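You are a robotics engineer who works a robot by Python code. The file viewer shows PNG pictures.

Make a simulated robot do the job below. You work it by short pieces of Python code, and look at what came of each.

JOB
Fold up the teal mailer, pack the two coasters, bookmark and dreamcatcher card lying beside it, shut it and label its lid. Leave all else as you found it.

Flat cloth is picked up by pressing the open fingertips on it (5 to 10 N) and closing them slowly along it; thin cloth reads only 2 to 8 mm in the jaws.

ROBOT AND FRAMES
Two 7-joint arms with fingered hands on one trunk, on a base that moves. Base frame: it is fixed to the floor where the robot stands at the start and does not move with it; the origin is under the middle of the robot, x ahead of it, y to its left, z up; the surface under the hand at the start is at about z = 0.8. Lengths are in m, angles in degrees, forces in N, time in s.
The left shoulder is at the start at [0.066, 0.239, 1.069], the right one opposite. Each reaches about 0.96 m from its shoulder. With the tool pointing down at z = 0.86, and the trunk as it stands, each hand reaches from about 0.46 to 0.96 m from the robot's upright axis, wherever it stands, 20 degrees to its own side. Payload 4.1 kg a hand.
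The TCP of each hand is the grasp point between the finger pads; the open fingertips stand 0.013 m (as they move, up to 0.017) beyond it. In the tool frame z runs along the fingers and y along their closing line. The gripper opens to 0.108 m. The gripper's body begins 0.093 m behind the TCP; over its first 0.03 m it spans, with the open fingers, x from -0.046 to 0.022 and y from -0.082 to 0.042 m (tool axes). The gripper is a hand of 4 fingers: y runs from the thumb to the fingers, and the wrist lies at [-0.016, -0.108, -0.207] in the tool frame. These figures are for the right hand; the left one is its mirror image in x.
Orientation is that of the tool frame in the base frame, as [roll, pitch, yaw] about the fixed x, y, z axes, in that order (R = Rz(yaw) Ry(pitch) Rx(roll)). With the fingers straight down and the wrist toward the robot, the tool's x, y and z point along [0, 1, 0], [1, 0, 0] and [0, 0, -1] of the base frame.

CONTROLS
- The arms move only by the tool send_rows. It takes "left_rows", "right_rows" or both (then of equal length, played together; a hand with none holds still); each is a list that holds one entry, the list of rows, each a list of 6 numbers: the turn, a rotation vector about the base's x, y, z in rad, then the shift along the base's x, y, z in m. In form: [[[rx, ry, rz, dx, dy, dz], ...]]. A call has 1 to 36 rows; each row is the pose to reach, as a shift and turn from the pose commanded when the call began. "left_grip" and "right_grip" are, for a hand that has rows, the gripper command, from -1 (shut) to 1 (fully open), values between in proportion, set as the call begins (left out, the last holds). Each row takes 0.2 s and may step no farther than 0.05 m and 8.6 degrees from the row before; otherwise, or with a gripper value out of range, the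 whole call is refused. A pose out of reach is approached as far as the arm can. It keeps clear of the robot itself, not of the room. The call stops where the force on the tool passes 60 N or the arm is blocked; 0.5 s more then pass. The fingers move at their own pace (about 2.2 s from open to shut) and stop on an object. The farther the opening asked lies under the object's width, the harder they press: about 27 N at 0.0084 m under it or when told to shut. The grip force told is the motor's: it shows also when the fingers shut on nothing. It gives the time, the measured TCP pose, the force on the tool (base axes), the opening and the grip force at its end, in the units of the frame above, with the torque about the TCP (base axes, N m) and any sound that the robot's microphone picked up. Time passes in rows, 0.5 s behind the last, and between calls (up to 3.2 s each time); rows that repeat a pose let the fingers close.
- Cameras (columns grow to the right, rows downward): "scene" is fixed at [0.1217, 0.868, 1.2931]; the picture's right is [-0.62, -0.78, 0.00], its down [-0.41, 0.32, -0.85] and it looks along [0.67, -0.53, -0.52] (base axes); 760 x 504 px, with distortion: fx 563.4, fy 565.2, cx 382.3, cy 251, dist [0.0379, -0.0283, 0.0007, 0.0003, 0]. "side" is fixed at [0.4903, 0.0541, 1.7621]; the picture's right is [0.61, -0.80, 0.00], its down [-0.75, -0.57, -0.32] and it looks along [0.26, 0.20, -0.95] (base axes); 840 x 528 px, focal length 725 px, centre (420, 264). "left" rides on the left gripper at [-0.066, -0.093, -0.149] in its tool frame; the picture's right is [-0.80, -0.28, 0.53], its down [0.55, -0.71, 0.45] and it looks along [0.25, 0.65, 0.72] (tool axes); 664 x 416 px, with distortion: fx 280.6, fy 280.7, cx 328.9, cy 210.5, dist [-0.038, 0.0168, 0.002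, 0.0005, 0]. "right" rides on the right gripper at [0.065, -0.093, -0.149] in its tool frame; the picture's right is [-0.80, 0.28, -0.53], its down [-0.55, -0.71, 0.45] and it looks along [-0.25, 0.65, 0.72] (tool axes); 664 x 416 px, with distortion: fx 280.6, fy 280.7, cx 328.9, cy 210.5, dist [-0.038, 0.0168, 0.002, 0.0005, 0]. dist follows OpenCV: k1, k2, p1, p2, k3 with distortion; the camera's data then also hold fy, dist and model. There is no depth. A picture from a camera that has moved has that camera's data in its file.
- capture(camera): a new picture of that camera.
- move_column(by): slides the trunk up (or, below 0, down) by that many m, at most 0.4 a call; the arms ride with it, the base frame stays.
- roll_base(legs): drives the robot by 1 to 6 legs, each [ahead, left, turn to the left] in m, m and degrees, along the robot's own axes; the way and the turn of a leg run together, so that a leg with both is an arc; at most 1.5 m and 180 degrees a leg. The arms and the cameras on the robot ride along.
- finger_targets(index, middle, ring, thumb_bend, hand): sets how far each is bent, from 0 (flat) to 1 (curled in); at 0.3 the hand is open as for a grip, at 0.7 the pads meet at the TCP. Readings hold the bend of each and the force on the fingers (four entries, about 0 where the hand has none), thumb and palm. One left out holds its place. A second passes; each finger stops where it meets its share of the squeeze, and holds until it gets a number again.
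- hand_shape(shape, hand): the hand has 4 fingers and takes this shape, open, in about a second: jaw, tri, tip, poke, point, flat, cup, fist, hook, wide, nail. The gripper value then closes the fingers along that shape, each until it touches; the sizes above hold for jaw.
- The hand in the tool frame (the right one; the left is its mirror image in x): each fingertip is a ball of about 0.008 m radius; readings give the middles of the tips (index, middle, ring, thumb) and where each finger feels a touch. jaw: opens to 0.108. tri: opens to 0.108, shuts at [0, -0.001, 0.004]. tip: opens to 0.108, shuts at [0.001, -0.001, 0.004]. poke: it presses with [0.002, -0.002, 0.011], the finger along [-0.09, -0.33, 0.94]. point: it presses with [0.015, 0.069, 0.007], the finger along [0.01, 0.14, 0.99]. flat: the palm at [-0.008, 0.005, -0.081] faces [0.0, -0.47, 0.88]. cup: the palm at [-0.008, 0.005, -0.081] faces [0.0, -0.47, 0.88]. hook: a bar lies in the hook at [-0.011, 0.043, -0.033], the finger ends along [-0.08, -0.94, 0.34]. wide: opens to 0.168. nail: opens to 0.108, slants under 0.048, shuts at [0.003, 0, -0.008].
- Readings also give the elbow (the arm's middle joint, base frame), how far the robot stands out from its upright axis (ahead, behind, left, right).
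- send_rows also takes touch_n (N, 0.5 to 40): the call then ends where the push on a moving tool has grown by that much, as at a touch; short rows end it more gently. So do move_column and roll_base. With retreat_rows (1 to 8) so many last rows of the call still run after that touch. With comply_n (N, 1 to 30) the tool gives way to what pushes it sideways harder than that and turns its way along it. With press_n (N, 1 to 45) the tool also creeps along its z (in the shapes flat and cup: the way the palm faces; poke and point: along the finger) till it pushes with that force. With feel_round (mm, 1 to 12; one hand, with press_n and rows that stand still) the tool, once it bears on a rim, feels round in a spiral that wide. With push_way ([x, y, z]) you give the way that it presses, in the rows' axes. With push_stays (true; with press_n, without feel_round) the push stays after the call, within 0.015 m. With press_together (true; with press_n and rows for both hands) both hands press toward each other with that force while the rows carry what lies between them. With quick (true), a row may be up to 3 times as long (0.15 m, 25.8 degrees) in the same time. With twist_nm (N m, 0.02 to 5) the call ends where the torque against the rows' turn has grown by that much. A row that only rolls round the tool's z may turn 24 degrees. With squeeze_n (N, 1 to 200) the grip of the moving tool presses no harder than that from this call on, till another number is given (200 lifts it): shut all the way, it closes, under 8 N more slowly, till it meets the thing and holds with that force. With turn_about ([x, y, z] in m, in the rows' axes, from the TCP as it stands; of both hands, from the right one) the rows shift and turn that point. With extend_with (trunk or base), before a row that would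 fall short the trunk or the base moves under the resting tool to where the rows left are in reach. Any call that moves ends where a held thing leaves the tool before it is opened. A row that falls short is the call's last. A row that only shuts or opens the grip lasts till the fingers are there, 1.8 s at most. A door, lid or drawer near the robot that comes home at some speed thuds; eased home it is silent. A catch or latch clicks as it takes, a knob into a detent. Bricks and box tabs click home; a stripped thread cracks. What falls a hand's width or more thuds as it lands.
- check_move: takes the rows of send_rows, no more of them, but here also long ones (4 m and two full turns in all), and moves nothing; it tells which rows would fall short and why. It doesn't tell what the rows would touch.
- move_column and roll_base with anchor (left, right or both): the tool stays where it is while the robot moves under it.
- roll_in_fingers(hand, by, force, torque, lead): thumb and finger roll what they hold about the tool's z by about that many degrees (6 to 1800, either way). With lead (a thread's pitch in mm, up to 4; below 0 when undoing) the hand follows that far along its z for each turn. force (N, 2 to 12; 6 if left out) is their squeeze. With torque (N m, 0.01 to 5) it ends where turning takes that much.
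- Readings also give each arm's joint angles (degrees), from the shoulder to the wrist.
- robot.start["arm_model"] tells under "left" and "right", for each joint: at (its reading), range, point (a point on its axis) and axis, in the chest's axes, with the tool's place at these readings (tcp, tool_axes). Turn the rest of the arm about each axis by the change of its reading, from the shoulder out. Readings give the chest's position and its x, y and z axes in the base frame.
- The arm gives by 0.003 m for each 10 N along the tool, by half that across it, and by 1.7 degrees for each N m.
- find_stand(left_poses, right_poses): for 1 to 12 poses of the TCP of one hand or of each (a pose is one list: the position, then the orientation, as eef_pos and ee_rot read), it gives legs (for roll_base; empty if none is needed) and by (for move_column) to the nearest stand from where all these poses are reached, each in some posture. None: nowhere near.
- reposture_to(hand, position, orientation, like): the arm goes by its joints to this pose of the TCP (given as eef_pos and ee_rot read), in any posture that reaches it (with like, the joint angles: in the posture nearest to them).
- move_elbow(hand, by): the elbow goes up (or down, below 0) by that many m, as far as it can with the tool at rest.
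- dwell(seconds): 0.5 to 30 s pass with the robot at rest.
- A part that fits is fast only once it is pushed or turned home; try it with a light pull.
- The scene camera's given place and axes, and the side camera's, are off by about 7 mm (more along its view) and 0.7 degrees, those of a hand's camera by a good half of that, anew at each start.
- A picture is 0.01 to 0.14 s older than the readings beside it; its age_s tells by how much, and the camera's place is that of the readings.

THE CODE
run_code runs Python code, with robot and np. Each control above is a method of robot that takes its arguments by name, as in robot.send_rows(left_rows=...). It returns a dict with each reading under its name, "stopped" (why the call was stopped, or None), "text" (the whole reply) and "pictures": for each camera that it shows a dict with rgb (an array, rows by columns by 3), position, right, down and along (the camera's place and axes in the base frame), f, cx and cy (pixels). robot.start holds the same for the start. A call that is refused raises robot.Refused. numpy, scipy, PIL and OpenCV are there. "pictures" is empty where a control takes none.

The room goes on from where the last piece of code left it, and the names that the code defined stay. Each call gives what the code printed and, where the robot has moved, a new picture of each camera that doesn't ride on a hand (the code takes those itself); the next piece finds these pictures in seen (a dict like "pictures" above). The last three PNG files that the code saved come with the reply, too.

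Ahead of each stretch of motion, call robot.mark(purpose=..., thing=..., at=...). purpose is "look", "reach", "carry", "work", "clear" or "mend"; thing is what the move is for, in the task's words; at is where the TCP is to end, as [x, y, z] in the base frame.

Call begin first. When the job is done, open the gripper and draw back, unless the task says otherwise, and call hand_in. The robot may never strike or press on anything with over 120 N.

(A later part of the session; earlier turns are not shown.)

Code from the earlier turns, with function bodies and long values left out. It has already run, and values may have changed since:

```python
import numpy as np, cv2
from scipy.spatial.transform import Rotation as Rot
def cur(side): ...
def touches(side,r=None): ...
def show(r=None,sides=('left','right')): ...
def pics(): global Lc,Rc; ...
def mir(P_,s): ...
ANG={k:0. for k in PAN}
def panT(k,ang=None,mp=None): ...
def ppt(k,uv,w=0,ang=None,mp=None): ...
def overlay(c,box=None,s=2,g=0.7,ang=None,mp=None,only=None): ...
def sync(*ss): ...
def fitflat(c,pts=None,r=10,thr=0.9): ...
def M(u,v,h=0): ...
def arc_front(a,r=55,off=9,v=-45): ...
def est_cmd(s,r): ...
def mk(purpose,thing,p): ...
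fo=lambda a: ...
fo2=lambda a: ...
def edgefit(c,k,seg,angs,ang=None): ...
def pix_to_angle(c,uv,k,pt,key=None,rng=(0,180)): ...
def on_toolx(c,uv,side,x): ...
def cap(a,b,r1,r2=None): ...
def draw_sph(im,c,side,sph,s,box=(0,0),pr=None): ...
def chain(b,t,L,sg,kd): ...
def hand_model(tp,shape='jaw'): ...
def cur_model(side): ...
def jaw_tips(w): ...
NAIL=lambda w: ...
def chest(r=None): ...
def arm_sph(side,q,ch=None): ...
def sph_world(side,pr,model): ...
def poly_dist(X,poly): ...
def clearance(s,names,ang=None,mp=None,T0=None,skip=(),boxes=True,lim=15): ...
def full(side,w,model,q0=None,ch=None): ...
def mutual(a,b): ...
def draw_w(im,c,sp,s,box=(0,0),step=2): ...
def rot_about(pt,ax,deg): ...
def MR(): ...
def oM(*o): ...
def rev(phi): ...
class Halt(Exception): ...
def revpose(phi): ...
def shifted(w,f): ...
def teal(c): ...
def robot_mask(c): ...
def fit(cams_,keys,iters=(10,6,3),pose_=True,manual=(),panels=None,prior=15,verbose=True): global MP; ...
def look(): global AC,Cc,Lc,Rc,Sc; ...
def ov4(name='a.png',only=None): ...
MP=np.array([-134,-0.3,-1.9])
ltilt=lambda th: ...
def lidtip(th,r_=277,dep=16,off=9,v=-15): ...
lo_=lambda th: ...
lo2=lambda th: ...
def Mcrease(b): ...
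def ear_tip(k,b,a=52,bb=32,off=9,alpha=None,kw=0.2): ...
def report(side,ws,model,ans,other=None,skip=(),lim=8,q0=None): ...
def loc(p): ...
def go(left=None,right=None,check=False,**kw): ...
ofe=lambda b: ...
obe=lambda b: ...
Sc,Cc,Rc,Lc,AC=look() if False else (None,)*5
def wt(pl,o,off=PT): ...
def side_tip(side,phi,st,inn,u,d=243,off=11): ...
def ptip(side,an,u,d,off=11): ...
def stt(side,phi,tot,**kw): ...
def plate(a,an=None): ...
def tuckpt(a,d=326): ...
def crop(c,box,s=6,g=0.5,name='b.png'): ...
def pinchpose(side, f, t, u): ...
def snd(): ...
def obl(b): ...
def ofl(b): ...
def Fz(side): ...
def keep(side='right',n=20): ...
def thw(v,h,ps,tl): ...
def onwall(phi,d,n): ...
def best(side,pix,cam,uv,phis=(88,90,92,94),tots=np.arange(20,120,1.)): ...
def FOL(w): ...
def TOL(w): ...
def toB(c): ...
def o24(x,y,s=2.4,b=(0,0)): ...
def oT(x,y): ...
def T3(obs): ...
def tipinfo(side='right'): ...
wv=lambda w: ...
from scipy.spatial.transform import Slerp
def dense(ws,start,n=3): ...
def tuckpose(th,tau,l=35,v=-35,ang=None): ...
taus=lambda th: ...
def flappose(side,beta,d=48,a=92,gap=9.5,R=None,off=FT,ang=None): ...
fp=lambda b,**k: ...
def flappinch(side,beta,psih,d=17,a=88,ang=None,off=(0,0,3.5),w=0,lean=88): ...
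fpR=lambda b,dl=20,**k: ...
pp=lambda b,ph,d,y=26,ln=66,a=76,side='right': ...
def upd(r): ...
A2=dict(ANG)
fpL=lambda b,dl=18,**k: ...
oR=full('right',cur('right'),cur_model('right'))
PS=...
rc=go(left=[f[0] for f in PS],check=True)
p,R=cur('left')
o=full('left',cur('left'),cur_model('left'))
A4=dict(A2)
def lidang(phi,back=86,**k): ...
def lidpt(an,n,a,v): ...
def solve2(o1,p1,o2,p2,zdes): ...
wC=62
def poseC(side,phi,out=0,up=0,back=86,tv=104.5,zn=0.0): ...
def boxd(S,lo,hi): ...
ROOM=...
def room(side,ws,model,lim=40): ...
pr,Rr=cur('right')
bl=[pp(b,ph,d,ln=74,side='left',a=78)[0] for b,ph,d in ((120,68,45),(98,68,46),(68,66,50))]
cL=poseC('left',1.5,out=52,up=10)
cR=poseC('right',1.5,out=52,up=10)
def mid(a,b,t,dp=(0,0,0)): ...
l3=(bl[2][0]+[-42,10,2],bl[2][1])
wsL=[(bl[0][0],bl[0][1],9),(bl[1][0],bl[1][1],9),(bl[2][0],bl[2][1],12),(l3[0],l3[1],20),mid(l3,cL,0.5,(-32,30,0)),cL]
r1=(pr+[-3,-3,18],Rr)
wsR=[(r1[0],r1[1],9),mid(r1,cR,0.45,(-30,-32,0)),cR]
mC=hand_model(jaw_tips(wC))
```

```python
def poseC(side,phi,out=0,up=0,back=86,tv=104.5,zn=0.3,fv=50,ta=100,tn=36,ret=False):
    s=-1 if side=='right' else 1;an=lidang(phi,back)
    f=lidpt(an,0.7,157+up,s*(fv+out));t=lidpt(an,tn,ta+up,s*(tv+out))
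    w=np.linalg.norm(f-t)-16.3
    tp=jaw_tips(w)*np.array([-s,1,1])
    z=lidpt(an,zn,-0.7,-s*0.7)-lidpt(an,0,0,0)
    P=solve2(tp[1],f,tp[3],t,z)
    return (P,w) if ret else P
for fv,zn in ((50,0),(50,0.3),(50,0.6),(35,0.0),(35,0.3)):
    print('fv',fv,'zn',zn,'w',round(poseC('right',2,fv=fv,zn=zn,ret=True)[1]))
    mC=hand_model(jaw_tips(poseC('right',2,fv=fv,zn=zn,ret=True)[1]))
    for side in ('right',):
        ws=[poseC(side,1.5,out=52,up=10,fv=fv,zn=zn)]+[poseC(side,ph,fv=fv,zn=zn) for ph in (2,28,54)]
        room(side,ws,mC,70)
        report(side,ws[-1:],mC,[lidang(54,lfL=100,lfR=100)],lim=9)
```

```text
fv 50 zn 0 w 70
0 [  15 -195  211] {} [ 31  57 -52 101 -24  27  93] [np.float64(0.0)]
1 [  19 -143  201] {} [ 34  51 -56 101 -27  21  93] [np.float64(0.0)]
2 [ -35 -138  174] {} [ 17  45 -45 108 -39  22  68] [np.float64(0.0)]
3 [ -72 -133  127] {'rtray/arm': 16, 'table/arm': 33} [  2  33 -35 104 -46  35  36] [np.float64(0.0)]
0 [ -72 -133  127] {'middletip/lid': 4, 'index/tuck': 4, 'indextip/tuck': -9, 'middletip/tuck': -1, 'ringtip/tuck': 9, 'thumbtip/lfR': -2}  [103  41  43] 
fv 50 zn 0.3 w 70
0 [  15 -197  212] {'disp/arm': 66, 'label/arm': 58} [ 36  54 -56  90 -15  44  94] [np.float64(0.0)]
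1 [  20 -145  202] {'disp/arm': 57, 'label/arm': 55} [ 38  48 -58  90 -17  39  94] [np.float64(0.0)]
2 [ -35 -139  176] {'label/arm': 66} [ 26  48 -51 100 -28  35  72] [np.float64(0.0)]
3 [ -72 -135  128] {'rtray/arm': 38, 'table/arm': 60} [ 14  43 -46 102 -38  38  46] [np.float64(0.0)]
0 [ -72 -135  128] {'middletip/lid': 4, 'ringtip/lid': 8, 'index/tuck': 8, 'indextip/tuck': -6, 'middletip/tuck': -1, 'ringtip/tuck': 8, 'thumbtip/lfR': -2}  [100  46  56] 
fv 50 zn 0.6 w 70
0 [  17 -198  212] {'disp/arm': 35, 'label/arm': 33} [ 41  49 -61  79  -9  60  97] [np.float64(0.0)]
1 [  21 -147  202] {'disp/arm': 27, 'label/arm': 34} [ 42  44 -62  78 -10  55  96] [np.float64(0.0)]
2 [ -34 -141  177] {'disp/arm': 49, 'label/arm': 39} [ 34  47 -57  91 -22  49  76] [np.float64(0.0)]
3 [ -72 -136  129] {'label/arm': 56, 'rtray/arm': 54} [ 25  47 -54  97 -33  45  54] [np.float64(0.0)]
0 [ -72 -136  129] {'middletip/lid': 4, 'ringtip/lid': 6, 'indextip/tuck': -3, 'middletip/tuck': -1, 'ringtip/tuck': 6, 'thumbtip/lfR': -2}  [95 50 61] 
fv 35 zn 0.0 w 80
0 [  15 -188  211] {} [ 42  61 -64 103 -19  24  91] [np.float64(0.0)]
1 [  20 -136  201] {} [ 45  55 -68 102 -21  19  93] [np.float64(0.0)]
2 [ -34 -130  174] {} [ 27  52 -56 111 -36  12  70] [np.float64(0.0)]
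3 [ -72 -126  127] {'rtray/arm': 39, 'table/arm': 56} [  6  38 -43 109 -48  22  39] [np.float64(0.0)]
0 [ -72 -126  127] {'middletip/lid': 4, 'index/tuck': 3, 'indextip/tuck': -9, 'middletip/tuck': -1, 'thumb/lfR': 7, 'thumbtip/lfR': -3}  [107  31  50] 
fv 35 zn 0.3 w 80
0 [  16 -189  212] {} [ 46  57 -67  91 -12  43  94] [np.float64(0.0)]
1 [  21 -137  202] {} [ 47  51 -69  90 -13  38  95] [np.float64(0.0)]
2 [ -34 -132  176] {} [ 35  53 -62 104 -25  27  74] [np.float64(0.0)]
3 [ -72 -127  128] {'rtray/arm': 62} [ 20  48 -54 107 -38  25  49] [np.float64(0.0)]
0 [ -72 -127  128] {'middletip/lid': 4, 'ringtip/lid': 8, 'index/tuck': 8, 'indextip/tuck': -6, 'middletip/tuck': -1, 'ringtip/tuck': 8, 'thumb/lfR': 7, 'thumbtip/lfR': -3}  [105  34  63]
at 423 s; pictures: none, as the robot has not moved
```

```python
pC=lambda side,ph,**k:poseC(side,ph,fv=45,zn=0.35,**k)
wC=pC('right',2,ret=True)[1];print(wC);mC=hand_model(jaw_tips(wC))
cL=pC('left',1.5,out=50,up=14);cR=pC('right',1.5,out=50,up=14)
l3=(bl[2][0]+[-46,6,2],bl[2][1])
wsL=[(bl[0][0],bl[0][1],9),(bl[1][0],bl[1][1],9),(bl[2][0],bl[2][1],12),(l3[0],l3[1],20),mid(l3,cL,0.5,(-28,36,0)),cL]
wsR=[(r1[0],r1[1],9),mid(r1,cR,0.4,(-36,-44,0)),mid(r1,cR,0.75,(-8,-36,8)),cR]
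print('L');report('left',dense(wsL[3:],wsL[2][:2],3),mC,A4,lim=14);room('left',dense(wsL[3:],wsL[2][:2],1),mC,60)
print('R');report('right',dense(wsR[1:],r1,3),mC,A4,lim=14);room('right',dense(wsR[1:],r1,1),mC,60)
report('left',[pC('left',ph) for ph in (2,54)],mC,[lidang(ph,lfL=100,lfR=100) for ph in (2,54)],lim=9,other=full('right',pC('right',54),mC))
room('left',[pC('left',ph) for ph in (2,28,54)],mC,70)
go(left=wsL+[pC('left',1.5,up=6)]+[pC('left',ph) for ph in (2,20,36,54)],check=True)
go(right=wsR+[pC('right',1.5,up=6)]+[pC('right',ph) for ph in (2,20,36,54)],check=True)
```

```text
73.34005800979828
L
0 [ -2  44 156] {'index/lfL': 14, 'indextip/lfL': 4, 'middletip/lfL': 5, 'ringtip/lfL': 10}  [136  89 -23] 
1 [-18  46 157] {'indextip/lfL': 6, 'middletip/lfL': 11}  [138  90 -24] 
2 [-33  48 158] {}  [140  92 -24] 
3 [-30  62 167] {'indextip/lfL': 13}  [139  70 -17] 
4 [-26  76 177] {}  [135  48  -5] 
5 [-23  90 187] {}  [127  33  20] 
6 [ -1  80 197] {}  [112  38  51] 
7 [ 21  70 206] {'ringtip/lid': 12, 'indextip/tuck': 5, 'middletip/tuck': 9}  [95 52 68] 
8 [ 43  60 216] {'indextip/tuck': 6, 'middletip/tuck': 10}  [77 68 75] 
0 [-33  48 158] {} [ 20  46 -58 140 144  92 -24] [np.float64(0.0)]
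1 [-23  90 187] {} [ 20  73 -62 127  88  33  20] [np.float64(0.0)]
2 [ 43  60 216] {} [ 64  59 -99  77  16  68  74] [np.float64(0.0)]
R
0 [ -74 -198   98] {'ring/lfR': 7, 'ringtip/lfR': 7}  [124 -25  87] 
1 [ -74 -214  116] {'ring/lfR': 8, 'ringtip/lfR': 8}  [121 -10  92] 
2 [ -74 -230  135] {}  [118   5  93] 
3 [ -54 -229  153] {'middle/lfR': 5, 'middletip/lfR': 3, 'ringtip/lfR': 10}  [113  14  94] 
4 [ -34 -227  172] {'indextip/lfR': 7, 'middletip/lfR': 1, 'ringtip/lfR': 14}  [107  24  94] 
5 [ -14 -226  190] {'middletip/lfR': 13}  [101  32  95] 
6 [  -4 -215  199] {'middletip/lfR': 14}  [97 37 96] 
7 [   6 -204  207] {'middletip/lid': 12, 'ringtip/lid': 8, 'indextip/tuck': 1, 'middletip/tuck': 3, 'ringtip/tuck': 11, 'ringtip/lfR': 13}  [93 42 97] 
8 [  16 -193  216] {'indextip/tuck': 6, 'middletip/tuck': 10}  [88 47 97] 
0 [ -74 -230  135] {} [ 21  67 -59 118 -35   5  94] [np.float64(0.0)]
1 [ -14 -226  190] {} [ 31  62 -55 101 -23  33  96] [np.float64(0.0)]
2 [  16 -193  216] {} [ 39  53 -58  88 -17  47  98] [np.float64(0.0)]
0 [ 37  11 202] {'middletip/lid': 4, 'ringtip/lid': 7, 'index/tuck': 9, 'indextip/tuck': -5, 'middletip/tuck': -1, 'ringtip/tuck': 7, 'thumbtip/lfL': -2} ('indextip', 'ringtip', 128) [83 64 64] 
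1 [-56  21 128] {'middletip/lid': 4, 'ringtip/lid': 7, 'index/tuck': 9, 'indextip/tuck': -5, 'middletip/tuck': -1, 'ringtip/tuck': 7, 'thumbtip/lfL': -2} ('middletip', 'middletip', 75) [103  49   4] 
0 [ 37  11 202] {} [  73   55 -112   83   29   64   64] [np.float64(0.0)]
1 [-18  17 176] {} [  64   63 -105   98   23   54   34] [np.float64(0.0)]
2 [-56  21 128] {'ltray/arm': 68} [ 51  65 -98 103  18  49   4] [np.float64(0.0)]
40 rows: every row is in reach
23 rows: every row is in reach
at 423 s; pictures: scene, side
```

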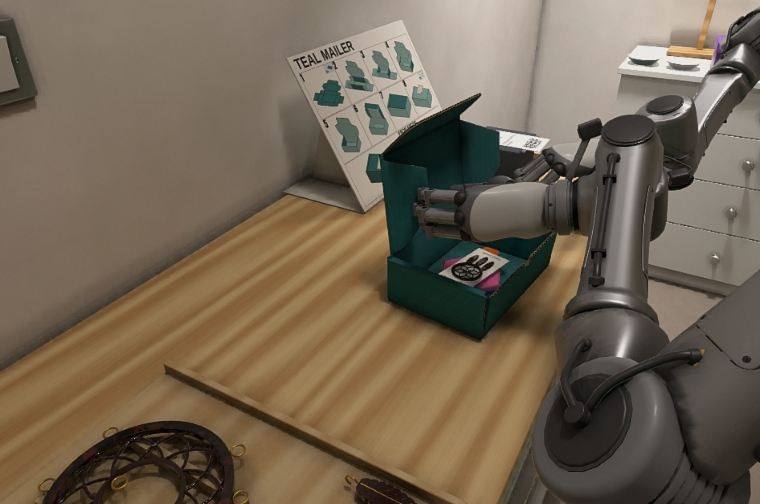

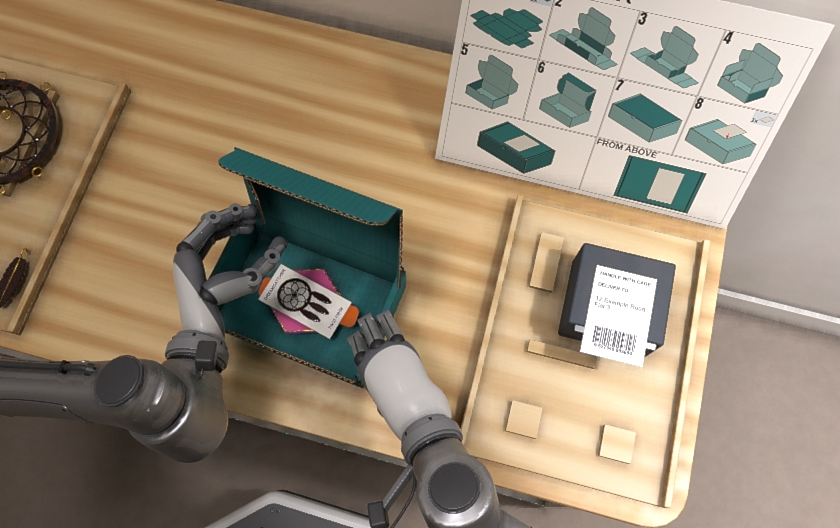

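```python
cL=pC('left',1.5,out=72,up=20);cR=pC('right',1.5,out=72,up=20)
wsL2=[mid(l3,cL,0.5,(-24,40,0)),cL]
wsR2=[(r1[0],r1[1],9),mid(r1,cR,0.4,(-44,-48,0)),mid(r1,cR,0.75,(-14,-42,10)),cR]
print('L');report('left',dense(wsL2,l3,3),mC,A4,lim=12)
print('R');report('right',dense(wsR2[1:],r1,3),mC,A4,lim=12)
mk('clear','left lid flap of the mailer',l3[0])
r=go(left=wsL[:4],quiet=True)
mk('reach','lid of the mailer',pC('right',2)[0])
r=go(left=wsL2,right=wsR2,lg=wC,rg=wv(wC))
look()
ANG.update(A4)
fit(AC,['back','lid','tuck','lfR','lfL'],iters=(8,5,3))
ov4()
```

```text
L
0 [-28  67 168] {}  [139  69 -16] 
1 [-23  86 179] {}  [134  48  -3] 
2 [-18 105 190] {}  [125  34  25] 
3 [  3  98 201] {}  [110  40  55] 
4 [ 25  90 211] {}  [93 54 71] 
5 [ 46  82 222] {}  [75 71 77] 
R
0 [ -77 -202   99] {'ring/lfR': 9, 'ringtip/lfR': 9}  [124 -24  87] 
1 [ -80 -223  118] {}  [122  -9  92] 
2 [ -83 -243  137] {}  [119   7  93] 
3 [ -63 -245  157] {}  [114  17  94] 
4 [ -43 -247  177] {}  [108  26  95] 
5 [ -22 -248  197] {}  [102  35  96] 
6 [ -10 -237  205] {}  [98 40 97] 
7 [   2 -226  214] {}  [93 45 98] 
8 [  13 -214  222] {}  [88 49 98] 
t 430.5 stopped: None
  left tcp [ 47.6  83.8 221. ] ori [-69.6  43.3 -35.8] F [ 0.4 -0.7  0.2] w 0.0746 gf 0.1 jaw ff [0.0, 0.1, 0.0, 0.1, 0.1, 0.1]
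     tips [[50, 52, 252], [64, 49, 244], [84, 49, 240], [39, 111, 186]] touch None q [63, 61, -97, 76, 14, 71, 76]
  right tcp [   9.5 -218.2  217.1] ori [57.9 42.3 35.1] F [ 0.   0.  -0.2] w 0.0737 gf 0.1 wide ff [0.0, 0.1, 0.0, 0.1, 0.0, 0.0]
     tips [[19, -185, 248], [36, -189, 240], [52, -193, 236], [-4, -244, 184]] touch None q [38, 57, -58, 90, -15, 49, 97]
MP [-20.4 -61.4  -7.1] {'back': (88.5, 27), 'lid': (-2.1, 107), 'tuck': (56.2, 63), 'lfR': (65.2, 64), 'lfL': (69.6, 80)} n 1042 med 0.77
at 430 s; pictures: scene, side, a.png
```

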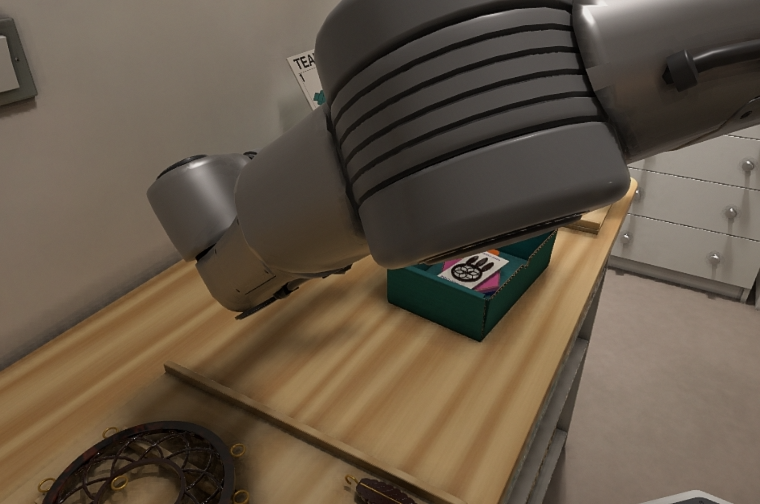

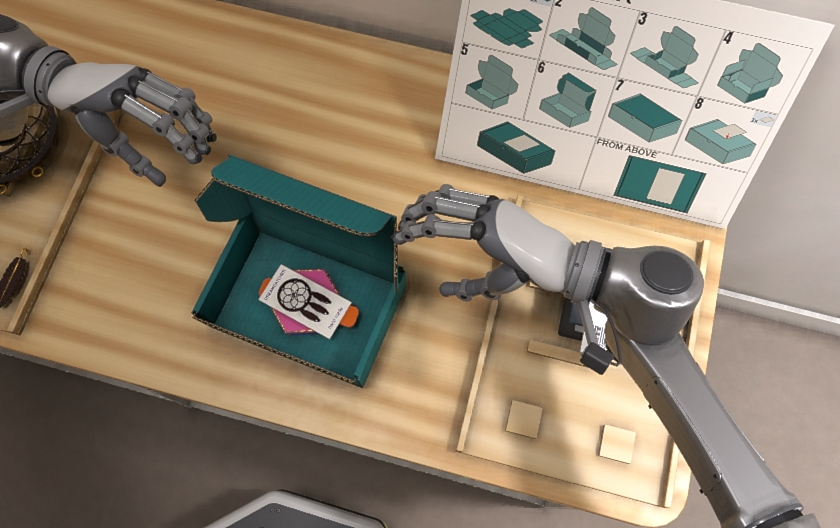

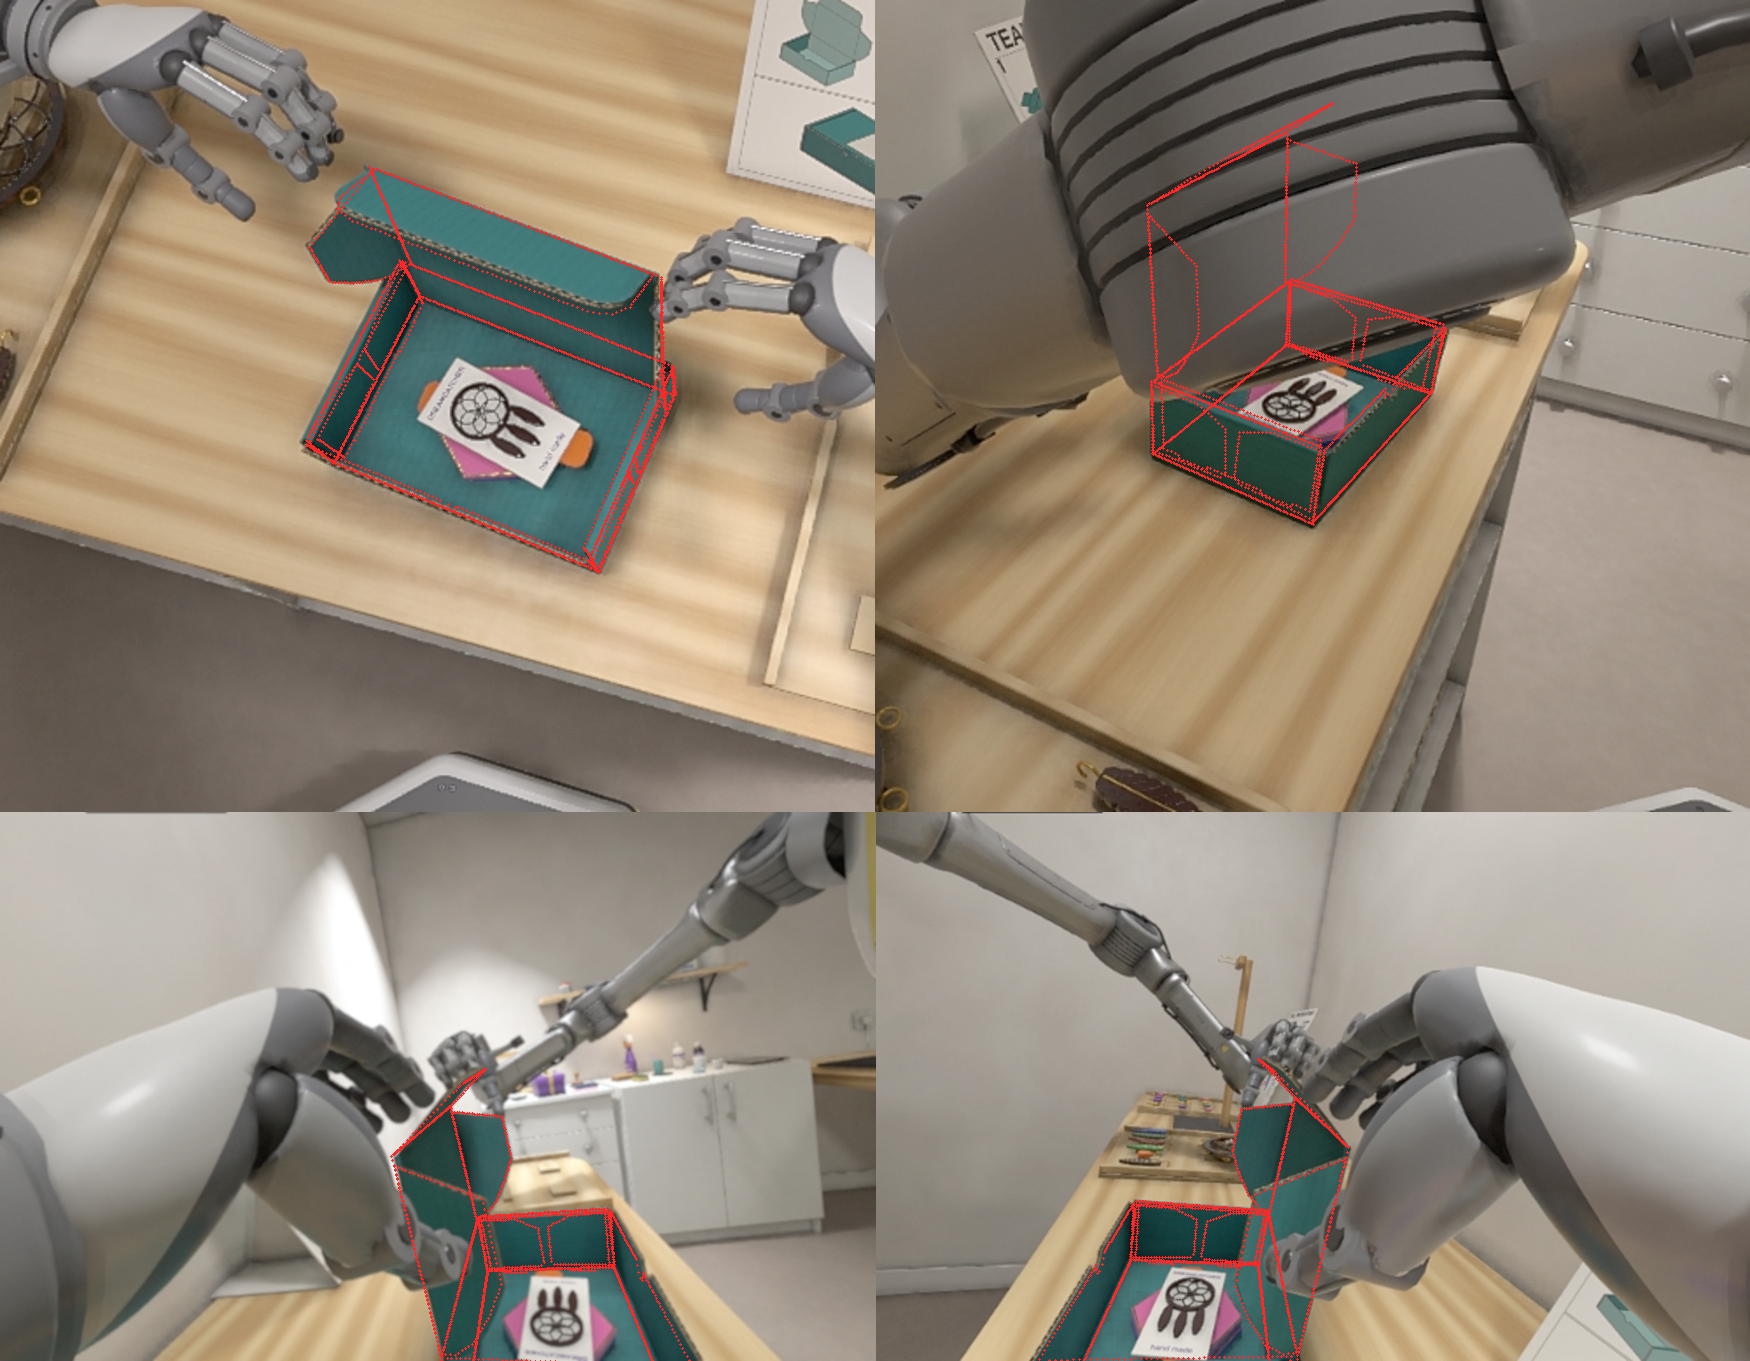

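```python
sync()
A4.update(tuck=55.5)
BK=88.5
mk('work','lid of the mailer',pC('right',-3,back=BK)[0])
w=lambda s:[(*pC(s,-3.5,back=BK,out=24,up=12),16),(*pC(s,-3,back=BK,out=0,up=8),8),(*pC(s,-3,back=BK,up=0),3)]
r=go(left=w('left'),right=w('right'))
tipinfo('left');tipinfo('right')
look()
ANG.update(lfL=100,lfR=100)
fit(AC,['back','lid','tuck','lfR','lfL'],iters=(8,5,3))
ov4()
```

```text
t 433.8 stopped: None
  left tcp [ 47.5   8.7 203.7] ori [-67.   40.7 -40.4] F [-0.7  1.6  0.8] w 0.0712 gf 2.4 jaw ff [1.7, 0.0, 0.0, 0.0, 1.6, 0.0]
     tips [[51, -24, 234], [67, -25, 224], [82, -24, 218], [37, 36, 172]] touch [[47.0, -23.4, 229.8], None, None, [38.7, 27.4, 171.9]] q [64, 54, -97, 78, 14, 63, 79]
  right tcp [  30.8 -144.5  204.4] ori [52.9 40.9 40.7] F [-0.9 -1.8  0.2] w 0.0743 gf 0.0 wide ff [0.0, 0.0, 0.0, 0.0, 1.4, 0.0]
     tips [[43, -114, 236], [59, -116, 226], [75, -121, 221], [14, -170, 170]] touch [None, None, None, [16.5, -163.4, 170.8]] q [42, 48, -61, 87, -15, 42, 100]
tips tool [[-8.8, 43.8, 3.7], [9.9, 42.0, 4.5], [26.4, 42.3, 0.9], [3.9, -42.3, 3.2]] touch [[-10.3, 39.3, 8.0], None, None, [6.3, -36.4, 8.6]] bend [0.43, 0.44, 0.46, 0.44] ff [1.7, 0.0, 0.0, 0.0, 1.6, 0.0]
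tips tool [[8.9, 44.6, 3.8], [-10.6, 44.2, 3.9], [-27.2, 45.1, -0.1], [-5.6, -45.3, 2.6]] touch [None, None, None, [-6.4, -39.9, 7.5]] bend [0.43, 0.43, 0.43, 0.42] ff [0.0, 0.0, 0.0, 0.0, 1.4, 0.0]
MP [-20.1 -59.1  -7.1] {'back': (89.0, 23), 'lid': (-1.5, 97), 'tuck': (53.9, 47), 'lfR': (110.1, 34), 'lfL': (110.7, 45)} n 902 med 0.67
at 434 s; pictures: scene, side, a.png
```

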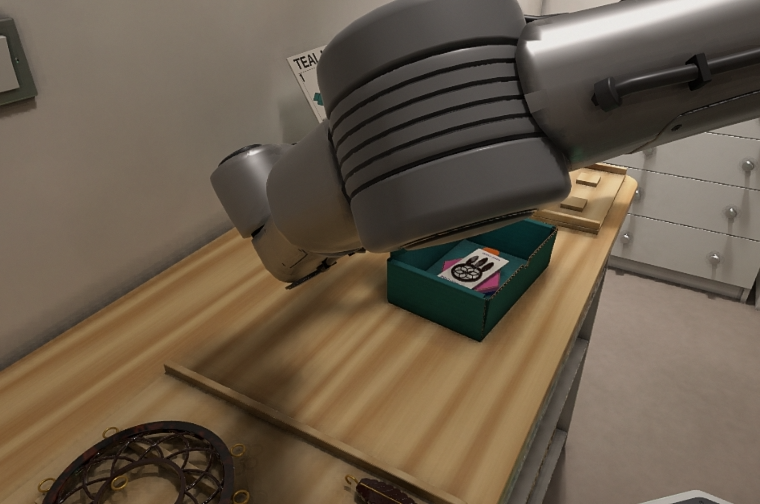

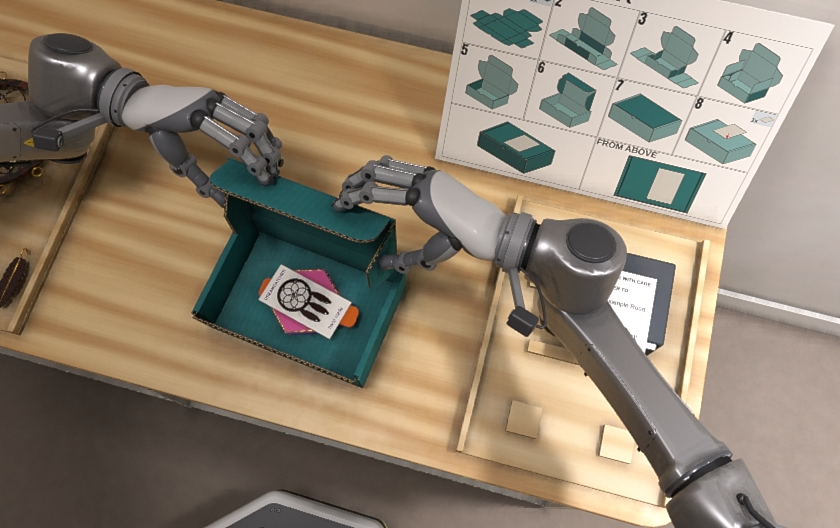

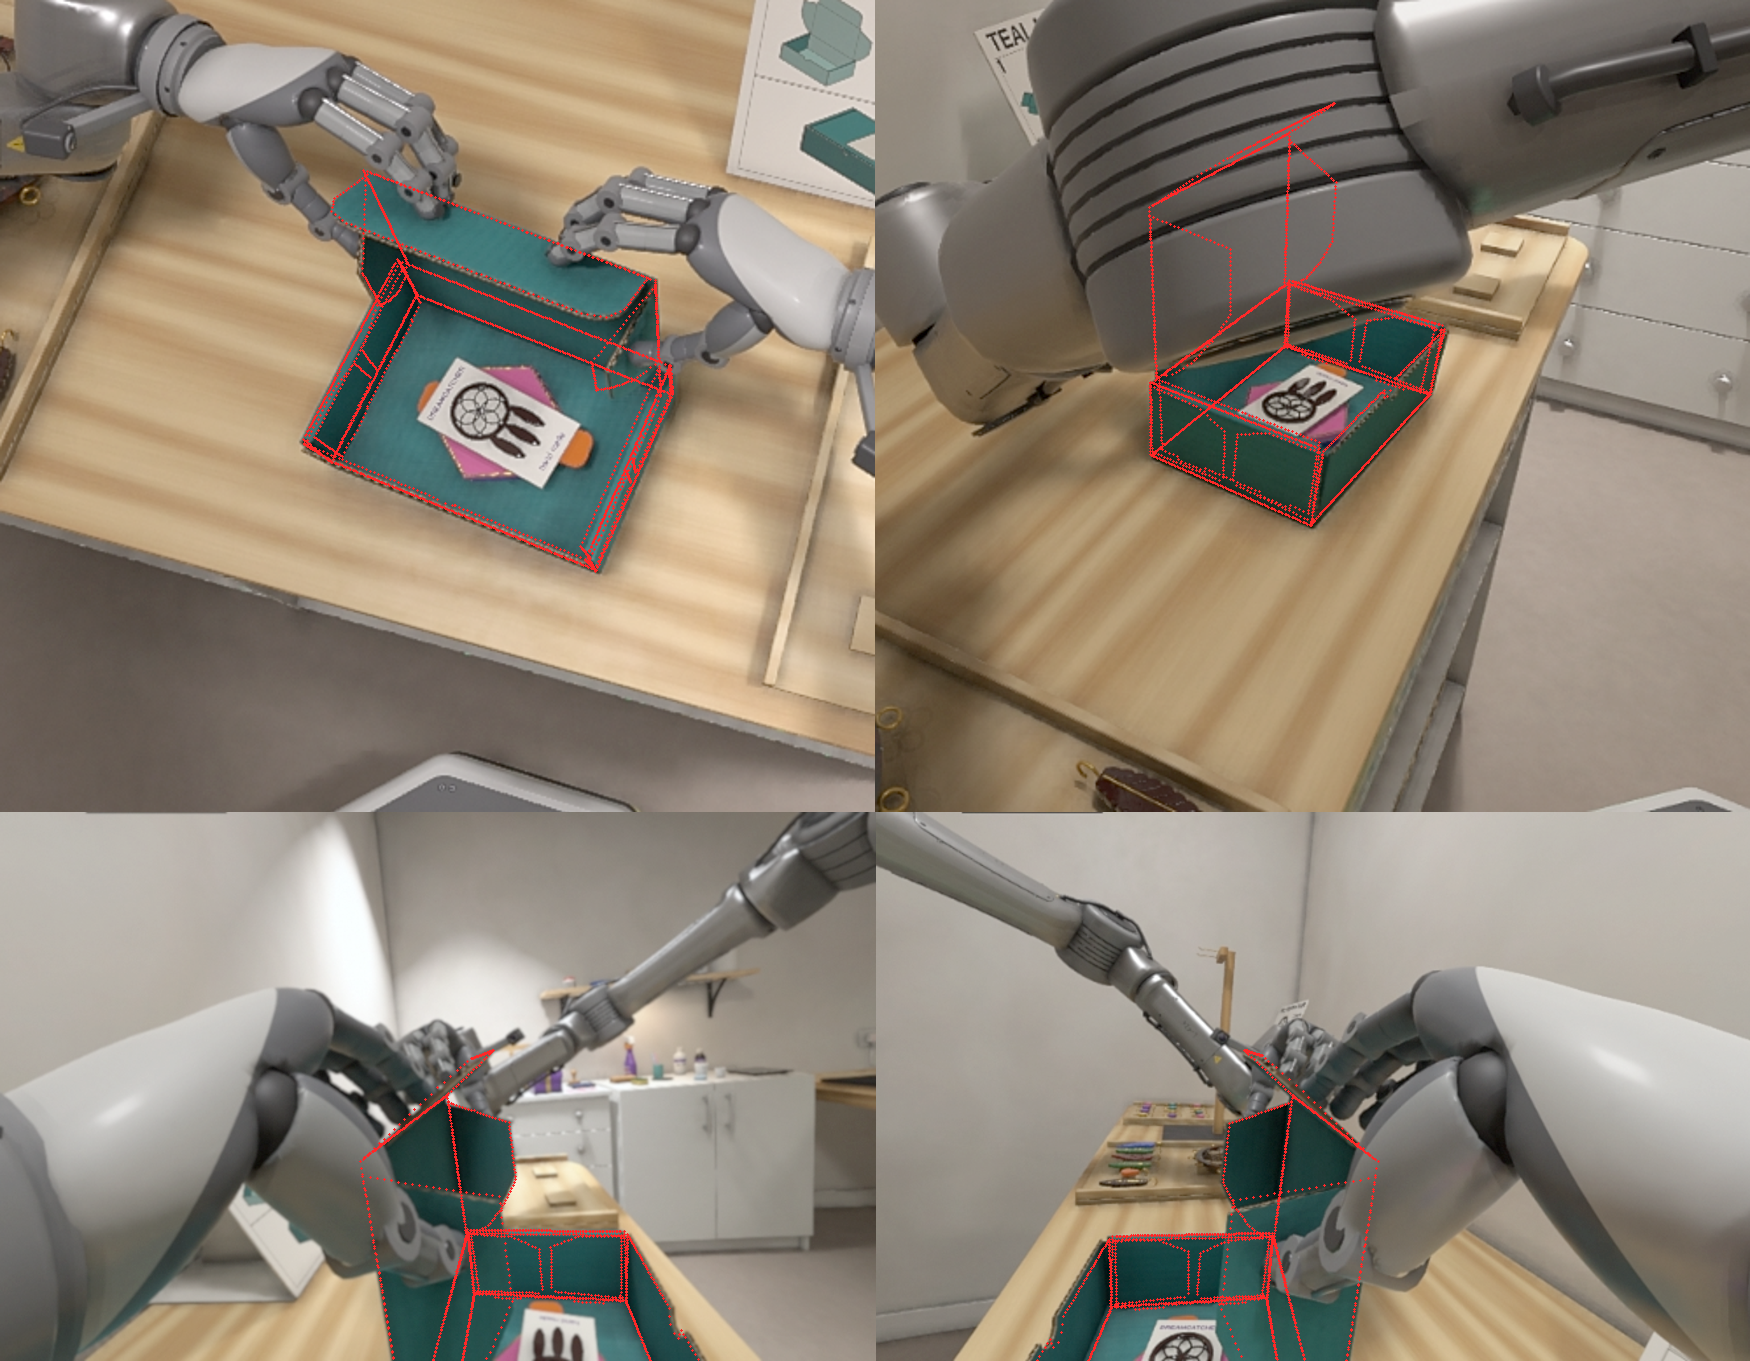

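```python
MP[:]=[-20.4,-61.4,-7.1]
UP={'left':-3.0,'right':-4.5}
def arc(side,phis,step=12): return [(*pC(side,ph,back=89,up=UP[side]),step) for ph in phis]
phis=[-2,2,6,10,14,18]
mk('work','lid of the mailer',pC('right',52,back=89)[0])
r=go(left=arc('left',phis),right=arc('right',phis))
look()
ANG.update(lidang(18,89,lfL=100,lfR=100,tuck=62))
fit(AC,['lid','tuck'],iters=(8,5,3),pose_=False)
fit(AC,['back','lid','tuck'],iters=(5,3))
ov4()
```

```text
t 435.7 stopped: None
  left tcp [  0.6  13.  188. ] ori [-86.6  48.3 -12.7] F [-0.8  1.6  1.8] w 0.0721 gf 0.3 jaw ff [1.0, 0.8, 0.0, 0.1, 1.4, 0.0]
     tips [[-7, -18, 220], [11, -19, 215], [28, -16, 212], [3, 38, 153]] touch [[-8.2, -18.2, 212.8], [9.1, -18.3, 208.7], None, [4.0, 31.0, 153.7]] q [56, 61, -89, 92, 9, 54, 58]
  right tcp [ -18.2 -140.6  187.8] ori [72.1 48.7 13.3] F [ 0.  -1.3  1.5] w 0.0726 gf 0.0 wide ff [1.1, 0.0, 0.0, 0.1, 1.4, 0.1]
     tips [[-18, -109, 220], [1, -111, 217], [18, -116, 218], [-23, -166, 151]] touch [[-17.8, -108.9, 212.9], None, None, [-20.5, -160.4, 151.9]] q [32, 50, -54, 98, -26, 36, 85]
MP [-20.4 -61.4  -7.1] {'lid': (18.8, 46), 'tuck': (61.5, 54)} n 576 med 0.96
MP [-18.  -62.5  -6.9] {'back': (93.5, 19), 'lid': (12.7, 41), 'tuck': (66.3, 43)} n 510 med 0.43
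at 436 s; pictures: scene, side, a.png
```

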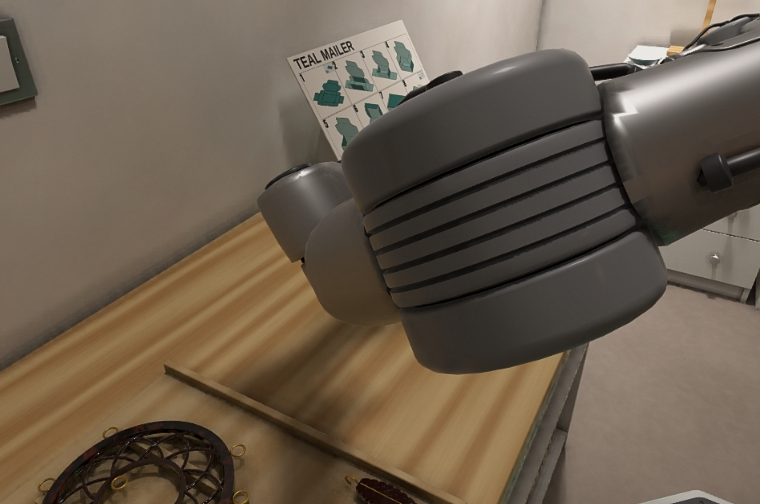

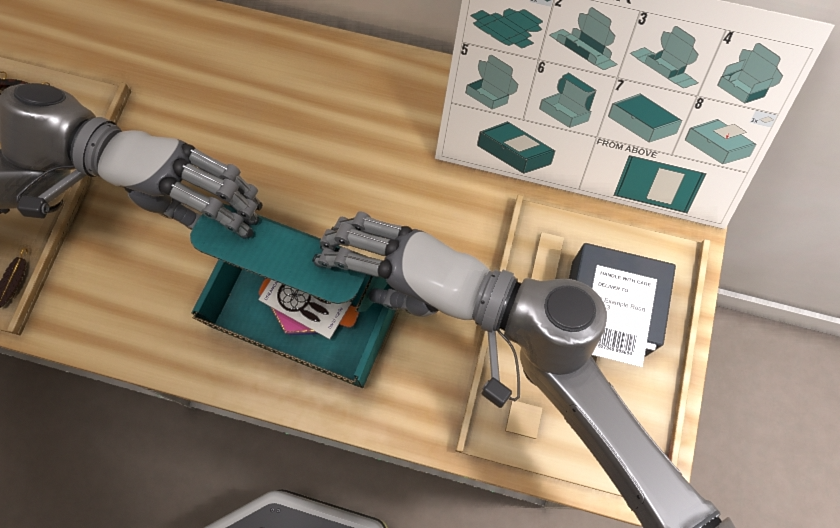

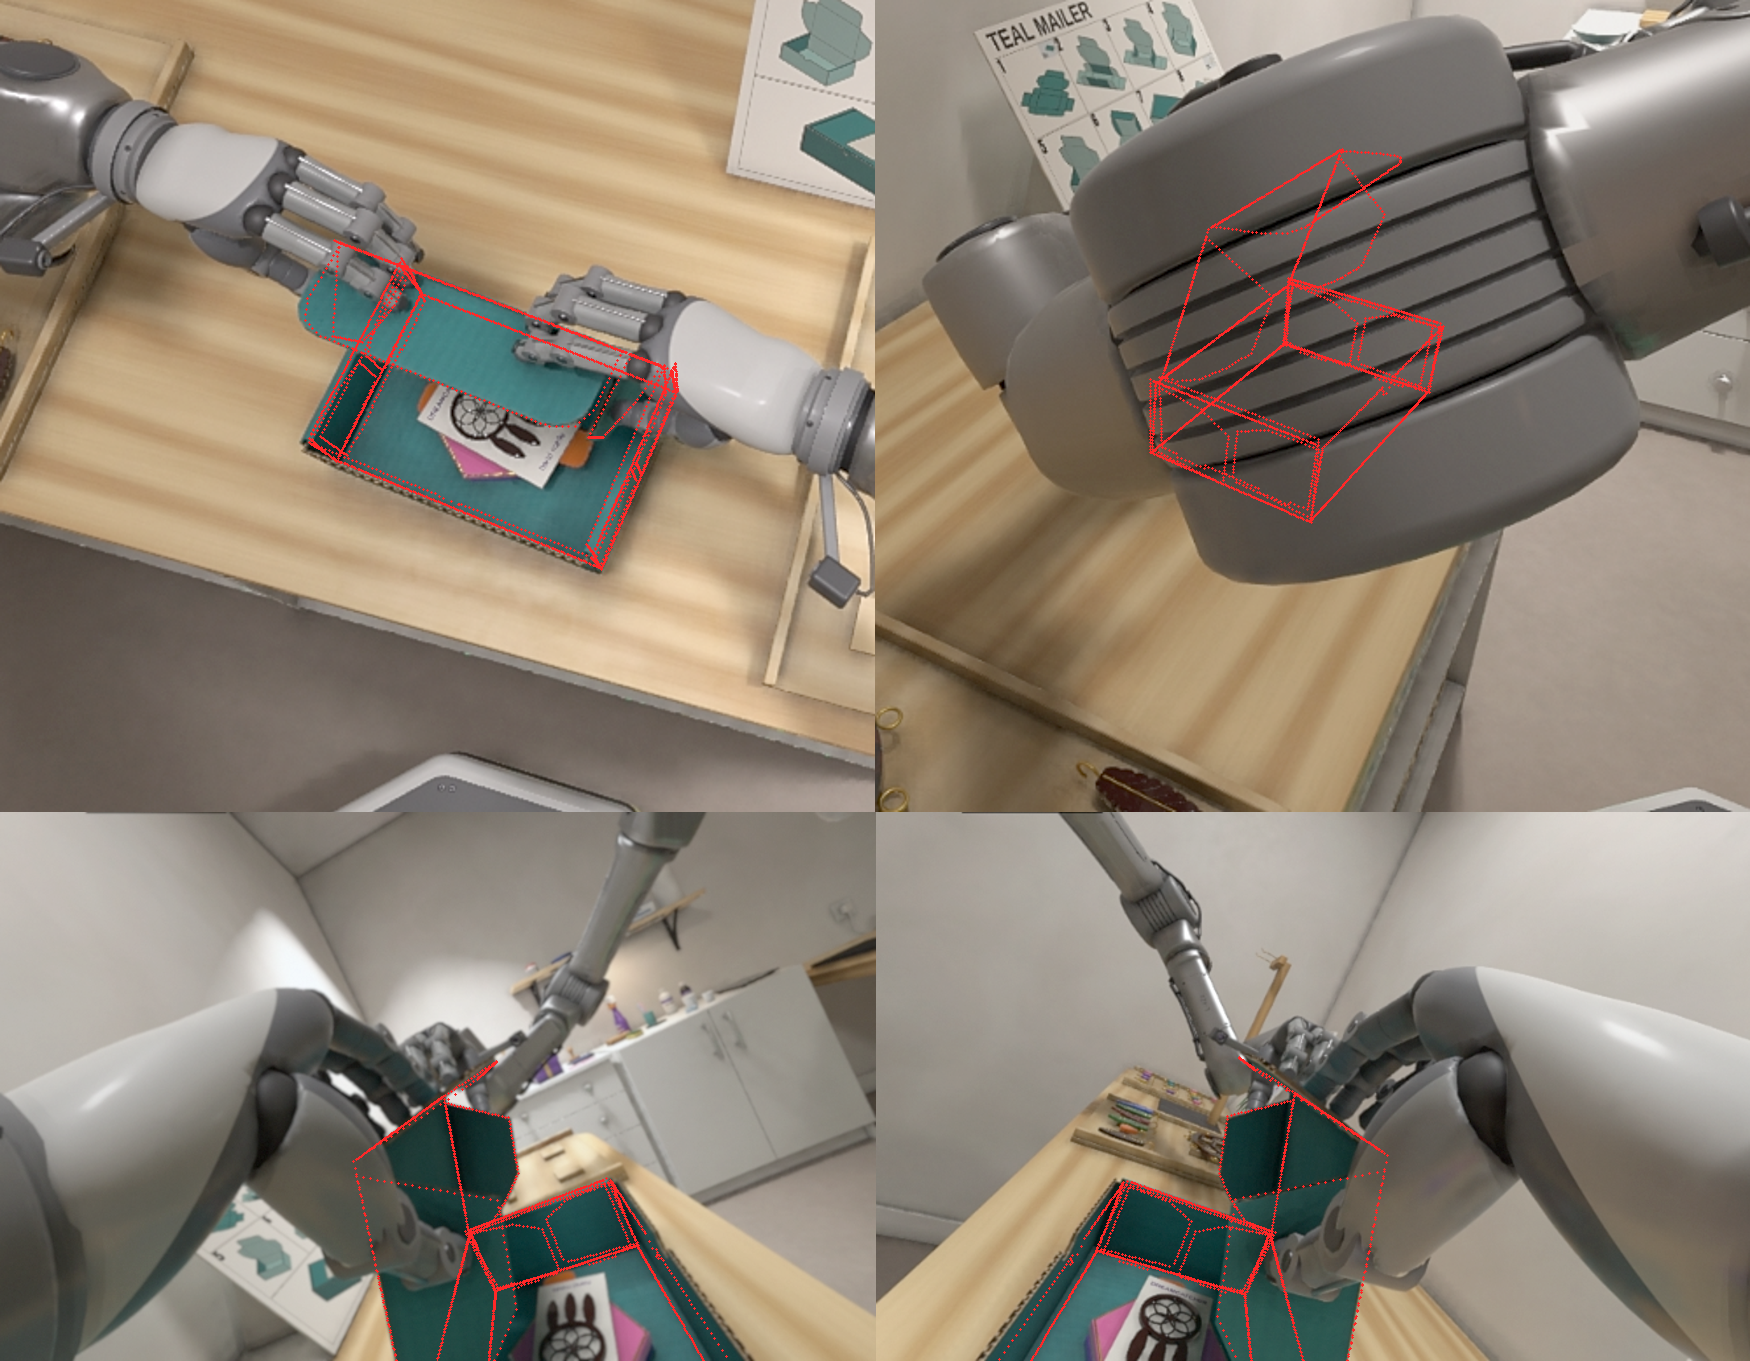

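```python
MP[:]=[-20.4,-61.4,-7.1]
UP={'left':-3.5,'right':-5.0}
phis=[22,26,30,34,37,40]
r=go(left=arc('left',phis),right=arc('right',phis))
look()
ANG.update(lidang(39,89,lfL=100,lfR=100,tuck=64))
fit(AC,['lid','tuck'],iters=(8,5,3),pose_=False)
ov4()
```

```text
t 437.4 stopped: None
  left tcp [-38.7  18.6 154.2] ori [-111.6   47.6   20.6] F [-0.5  1.2  1.5] w 0.0726 gf 0.1 jaw ff [0.6, 1.4, 0.0, 0.1, 1.0, 0.0]
     tips [[-58, -11, 182], [-39, -12, 186], [-22, -9, 188], [-23, 42, 121]] touch [[-56.5, -10.7, 174.2], [-38.5, -12.4, 179.6], None, [-23.0, 35.3, 122.5]] q [45, 64, -83, 99, 4, 50, 34]
  right tcp [ -56.  -133.9  151.9] ori [ 98.4  47.5 -21. ] F [-2.  -1.7  2.4] w 0.0733 gf 0.0 wide ff [1.5, 2.3, 0.0, 0.0, 1.4, 0.0]
     tips [[-68, -100, 180], [-49, -101, 184], [-34, -107, 192], [-46, -163, 118]] touch [[-66.0, -101.2, 173.0], [-48.3, -101.9, 178.6], None, [-44.8, -155.5, 118.2]] q [22, 47, -50, 103, -36, 34, 65]
MP [-20.4 -61.4  -7.1] {'lid': (40.9, 55), 'tuck': (58.1, 10)} n 585 med 1.09
at 437 s; pictures: scene, side, a.png
```

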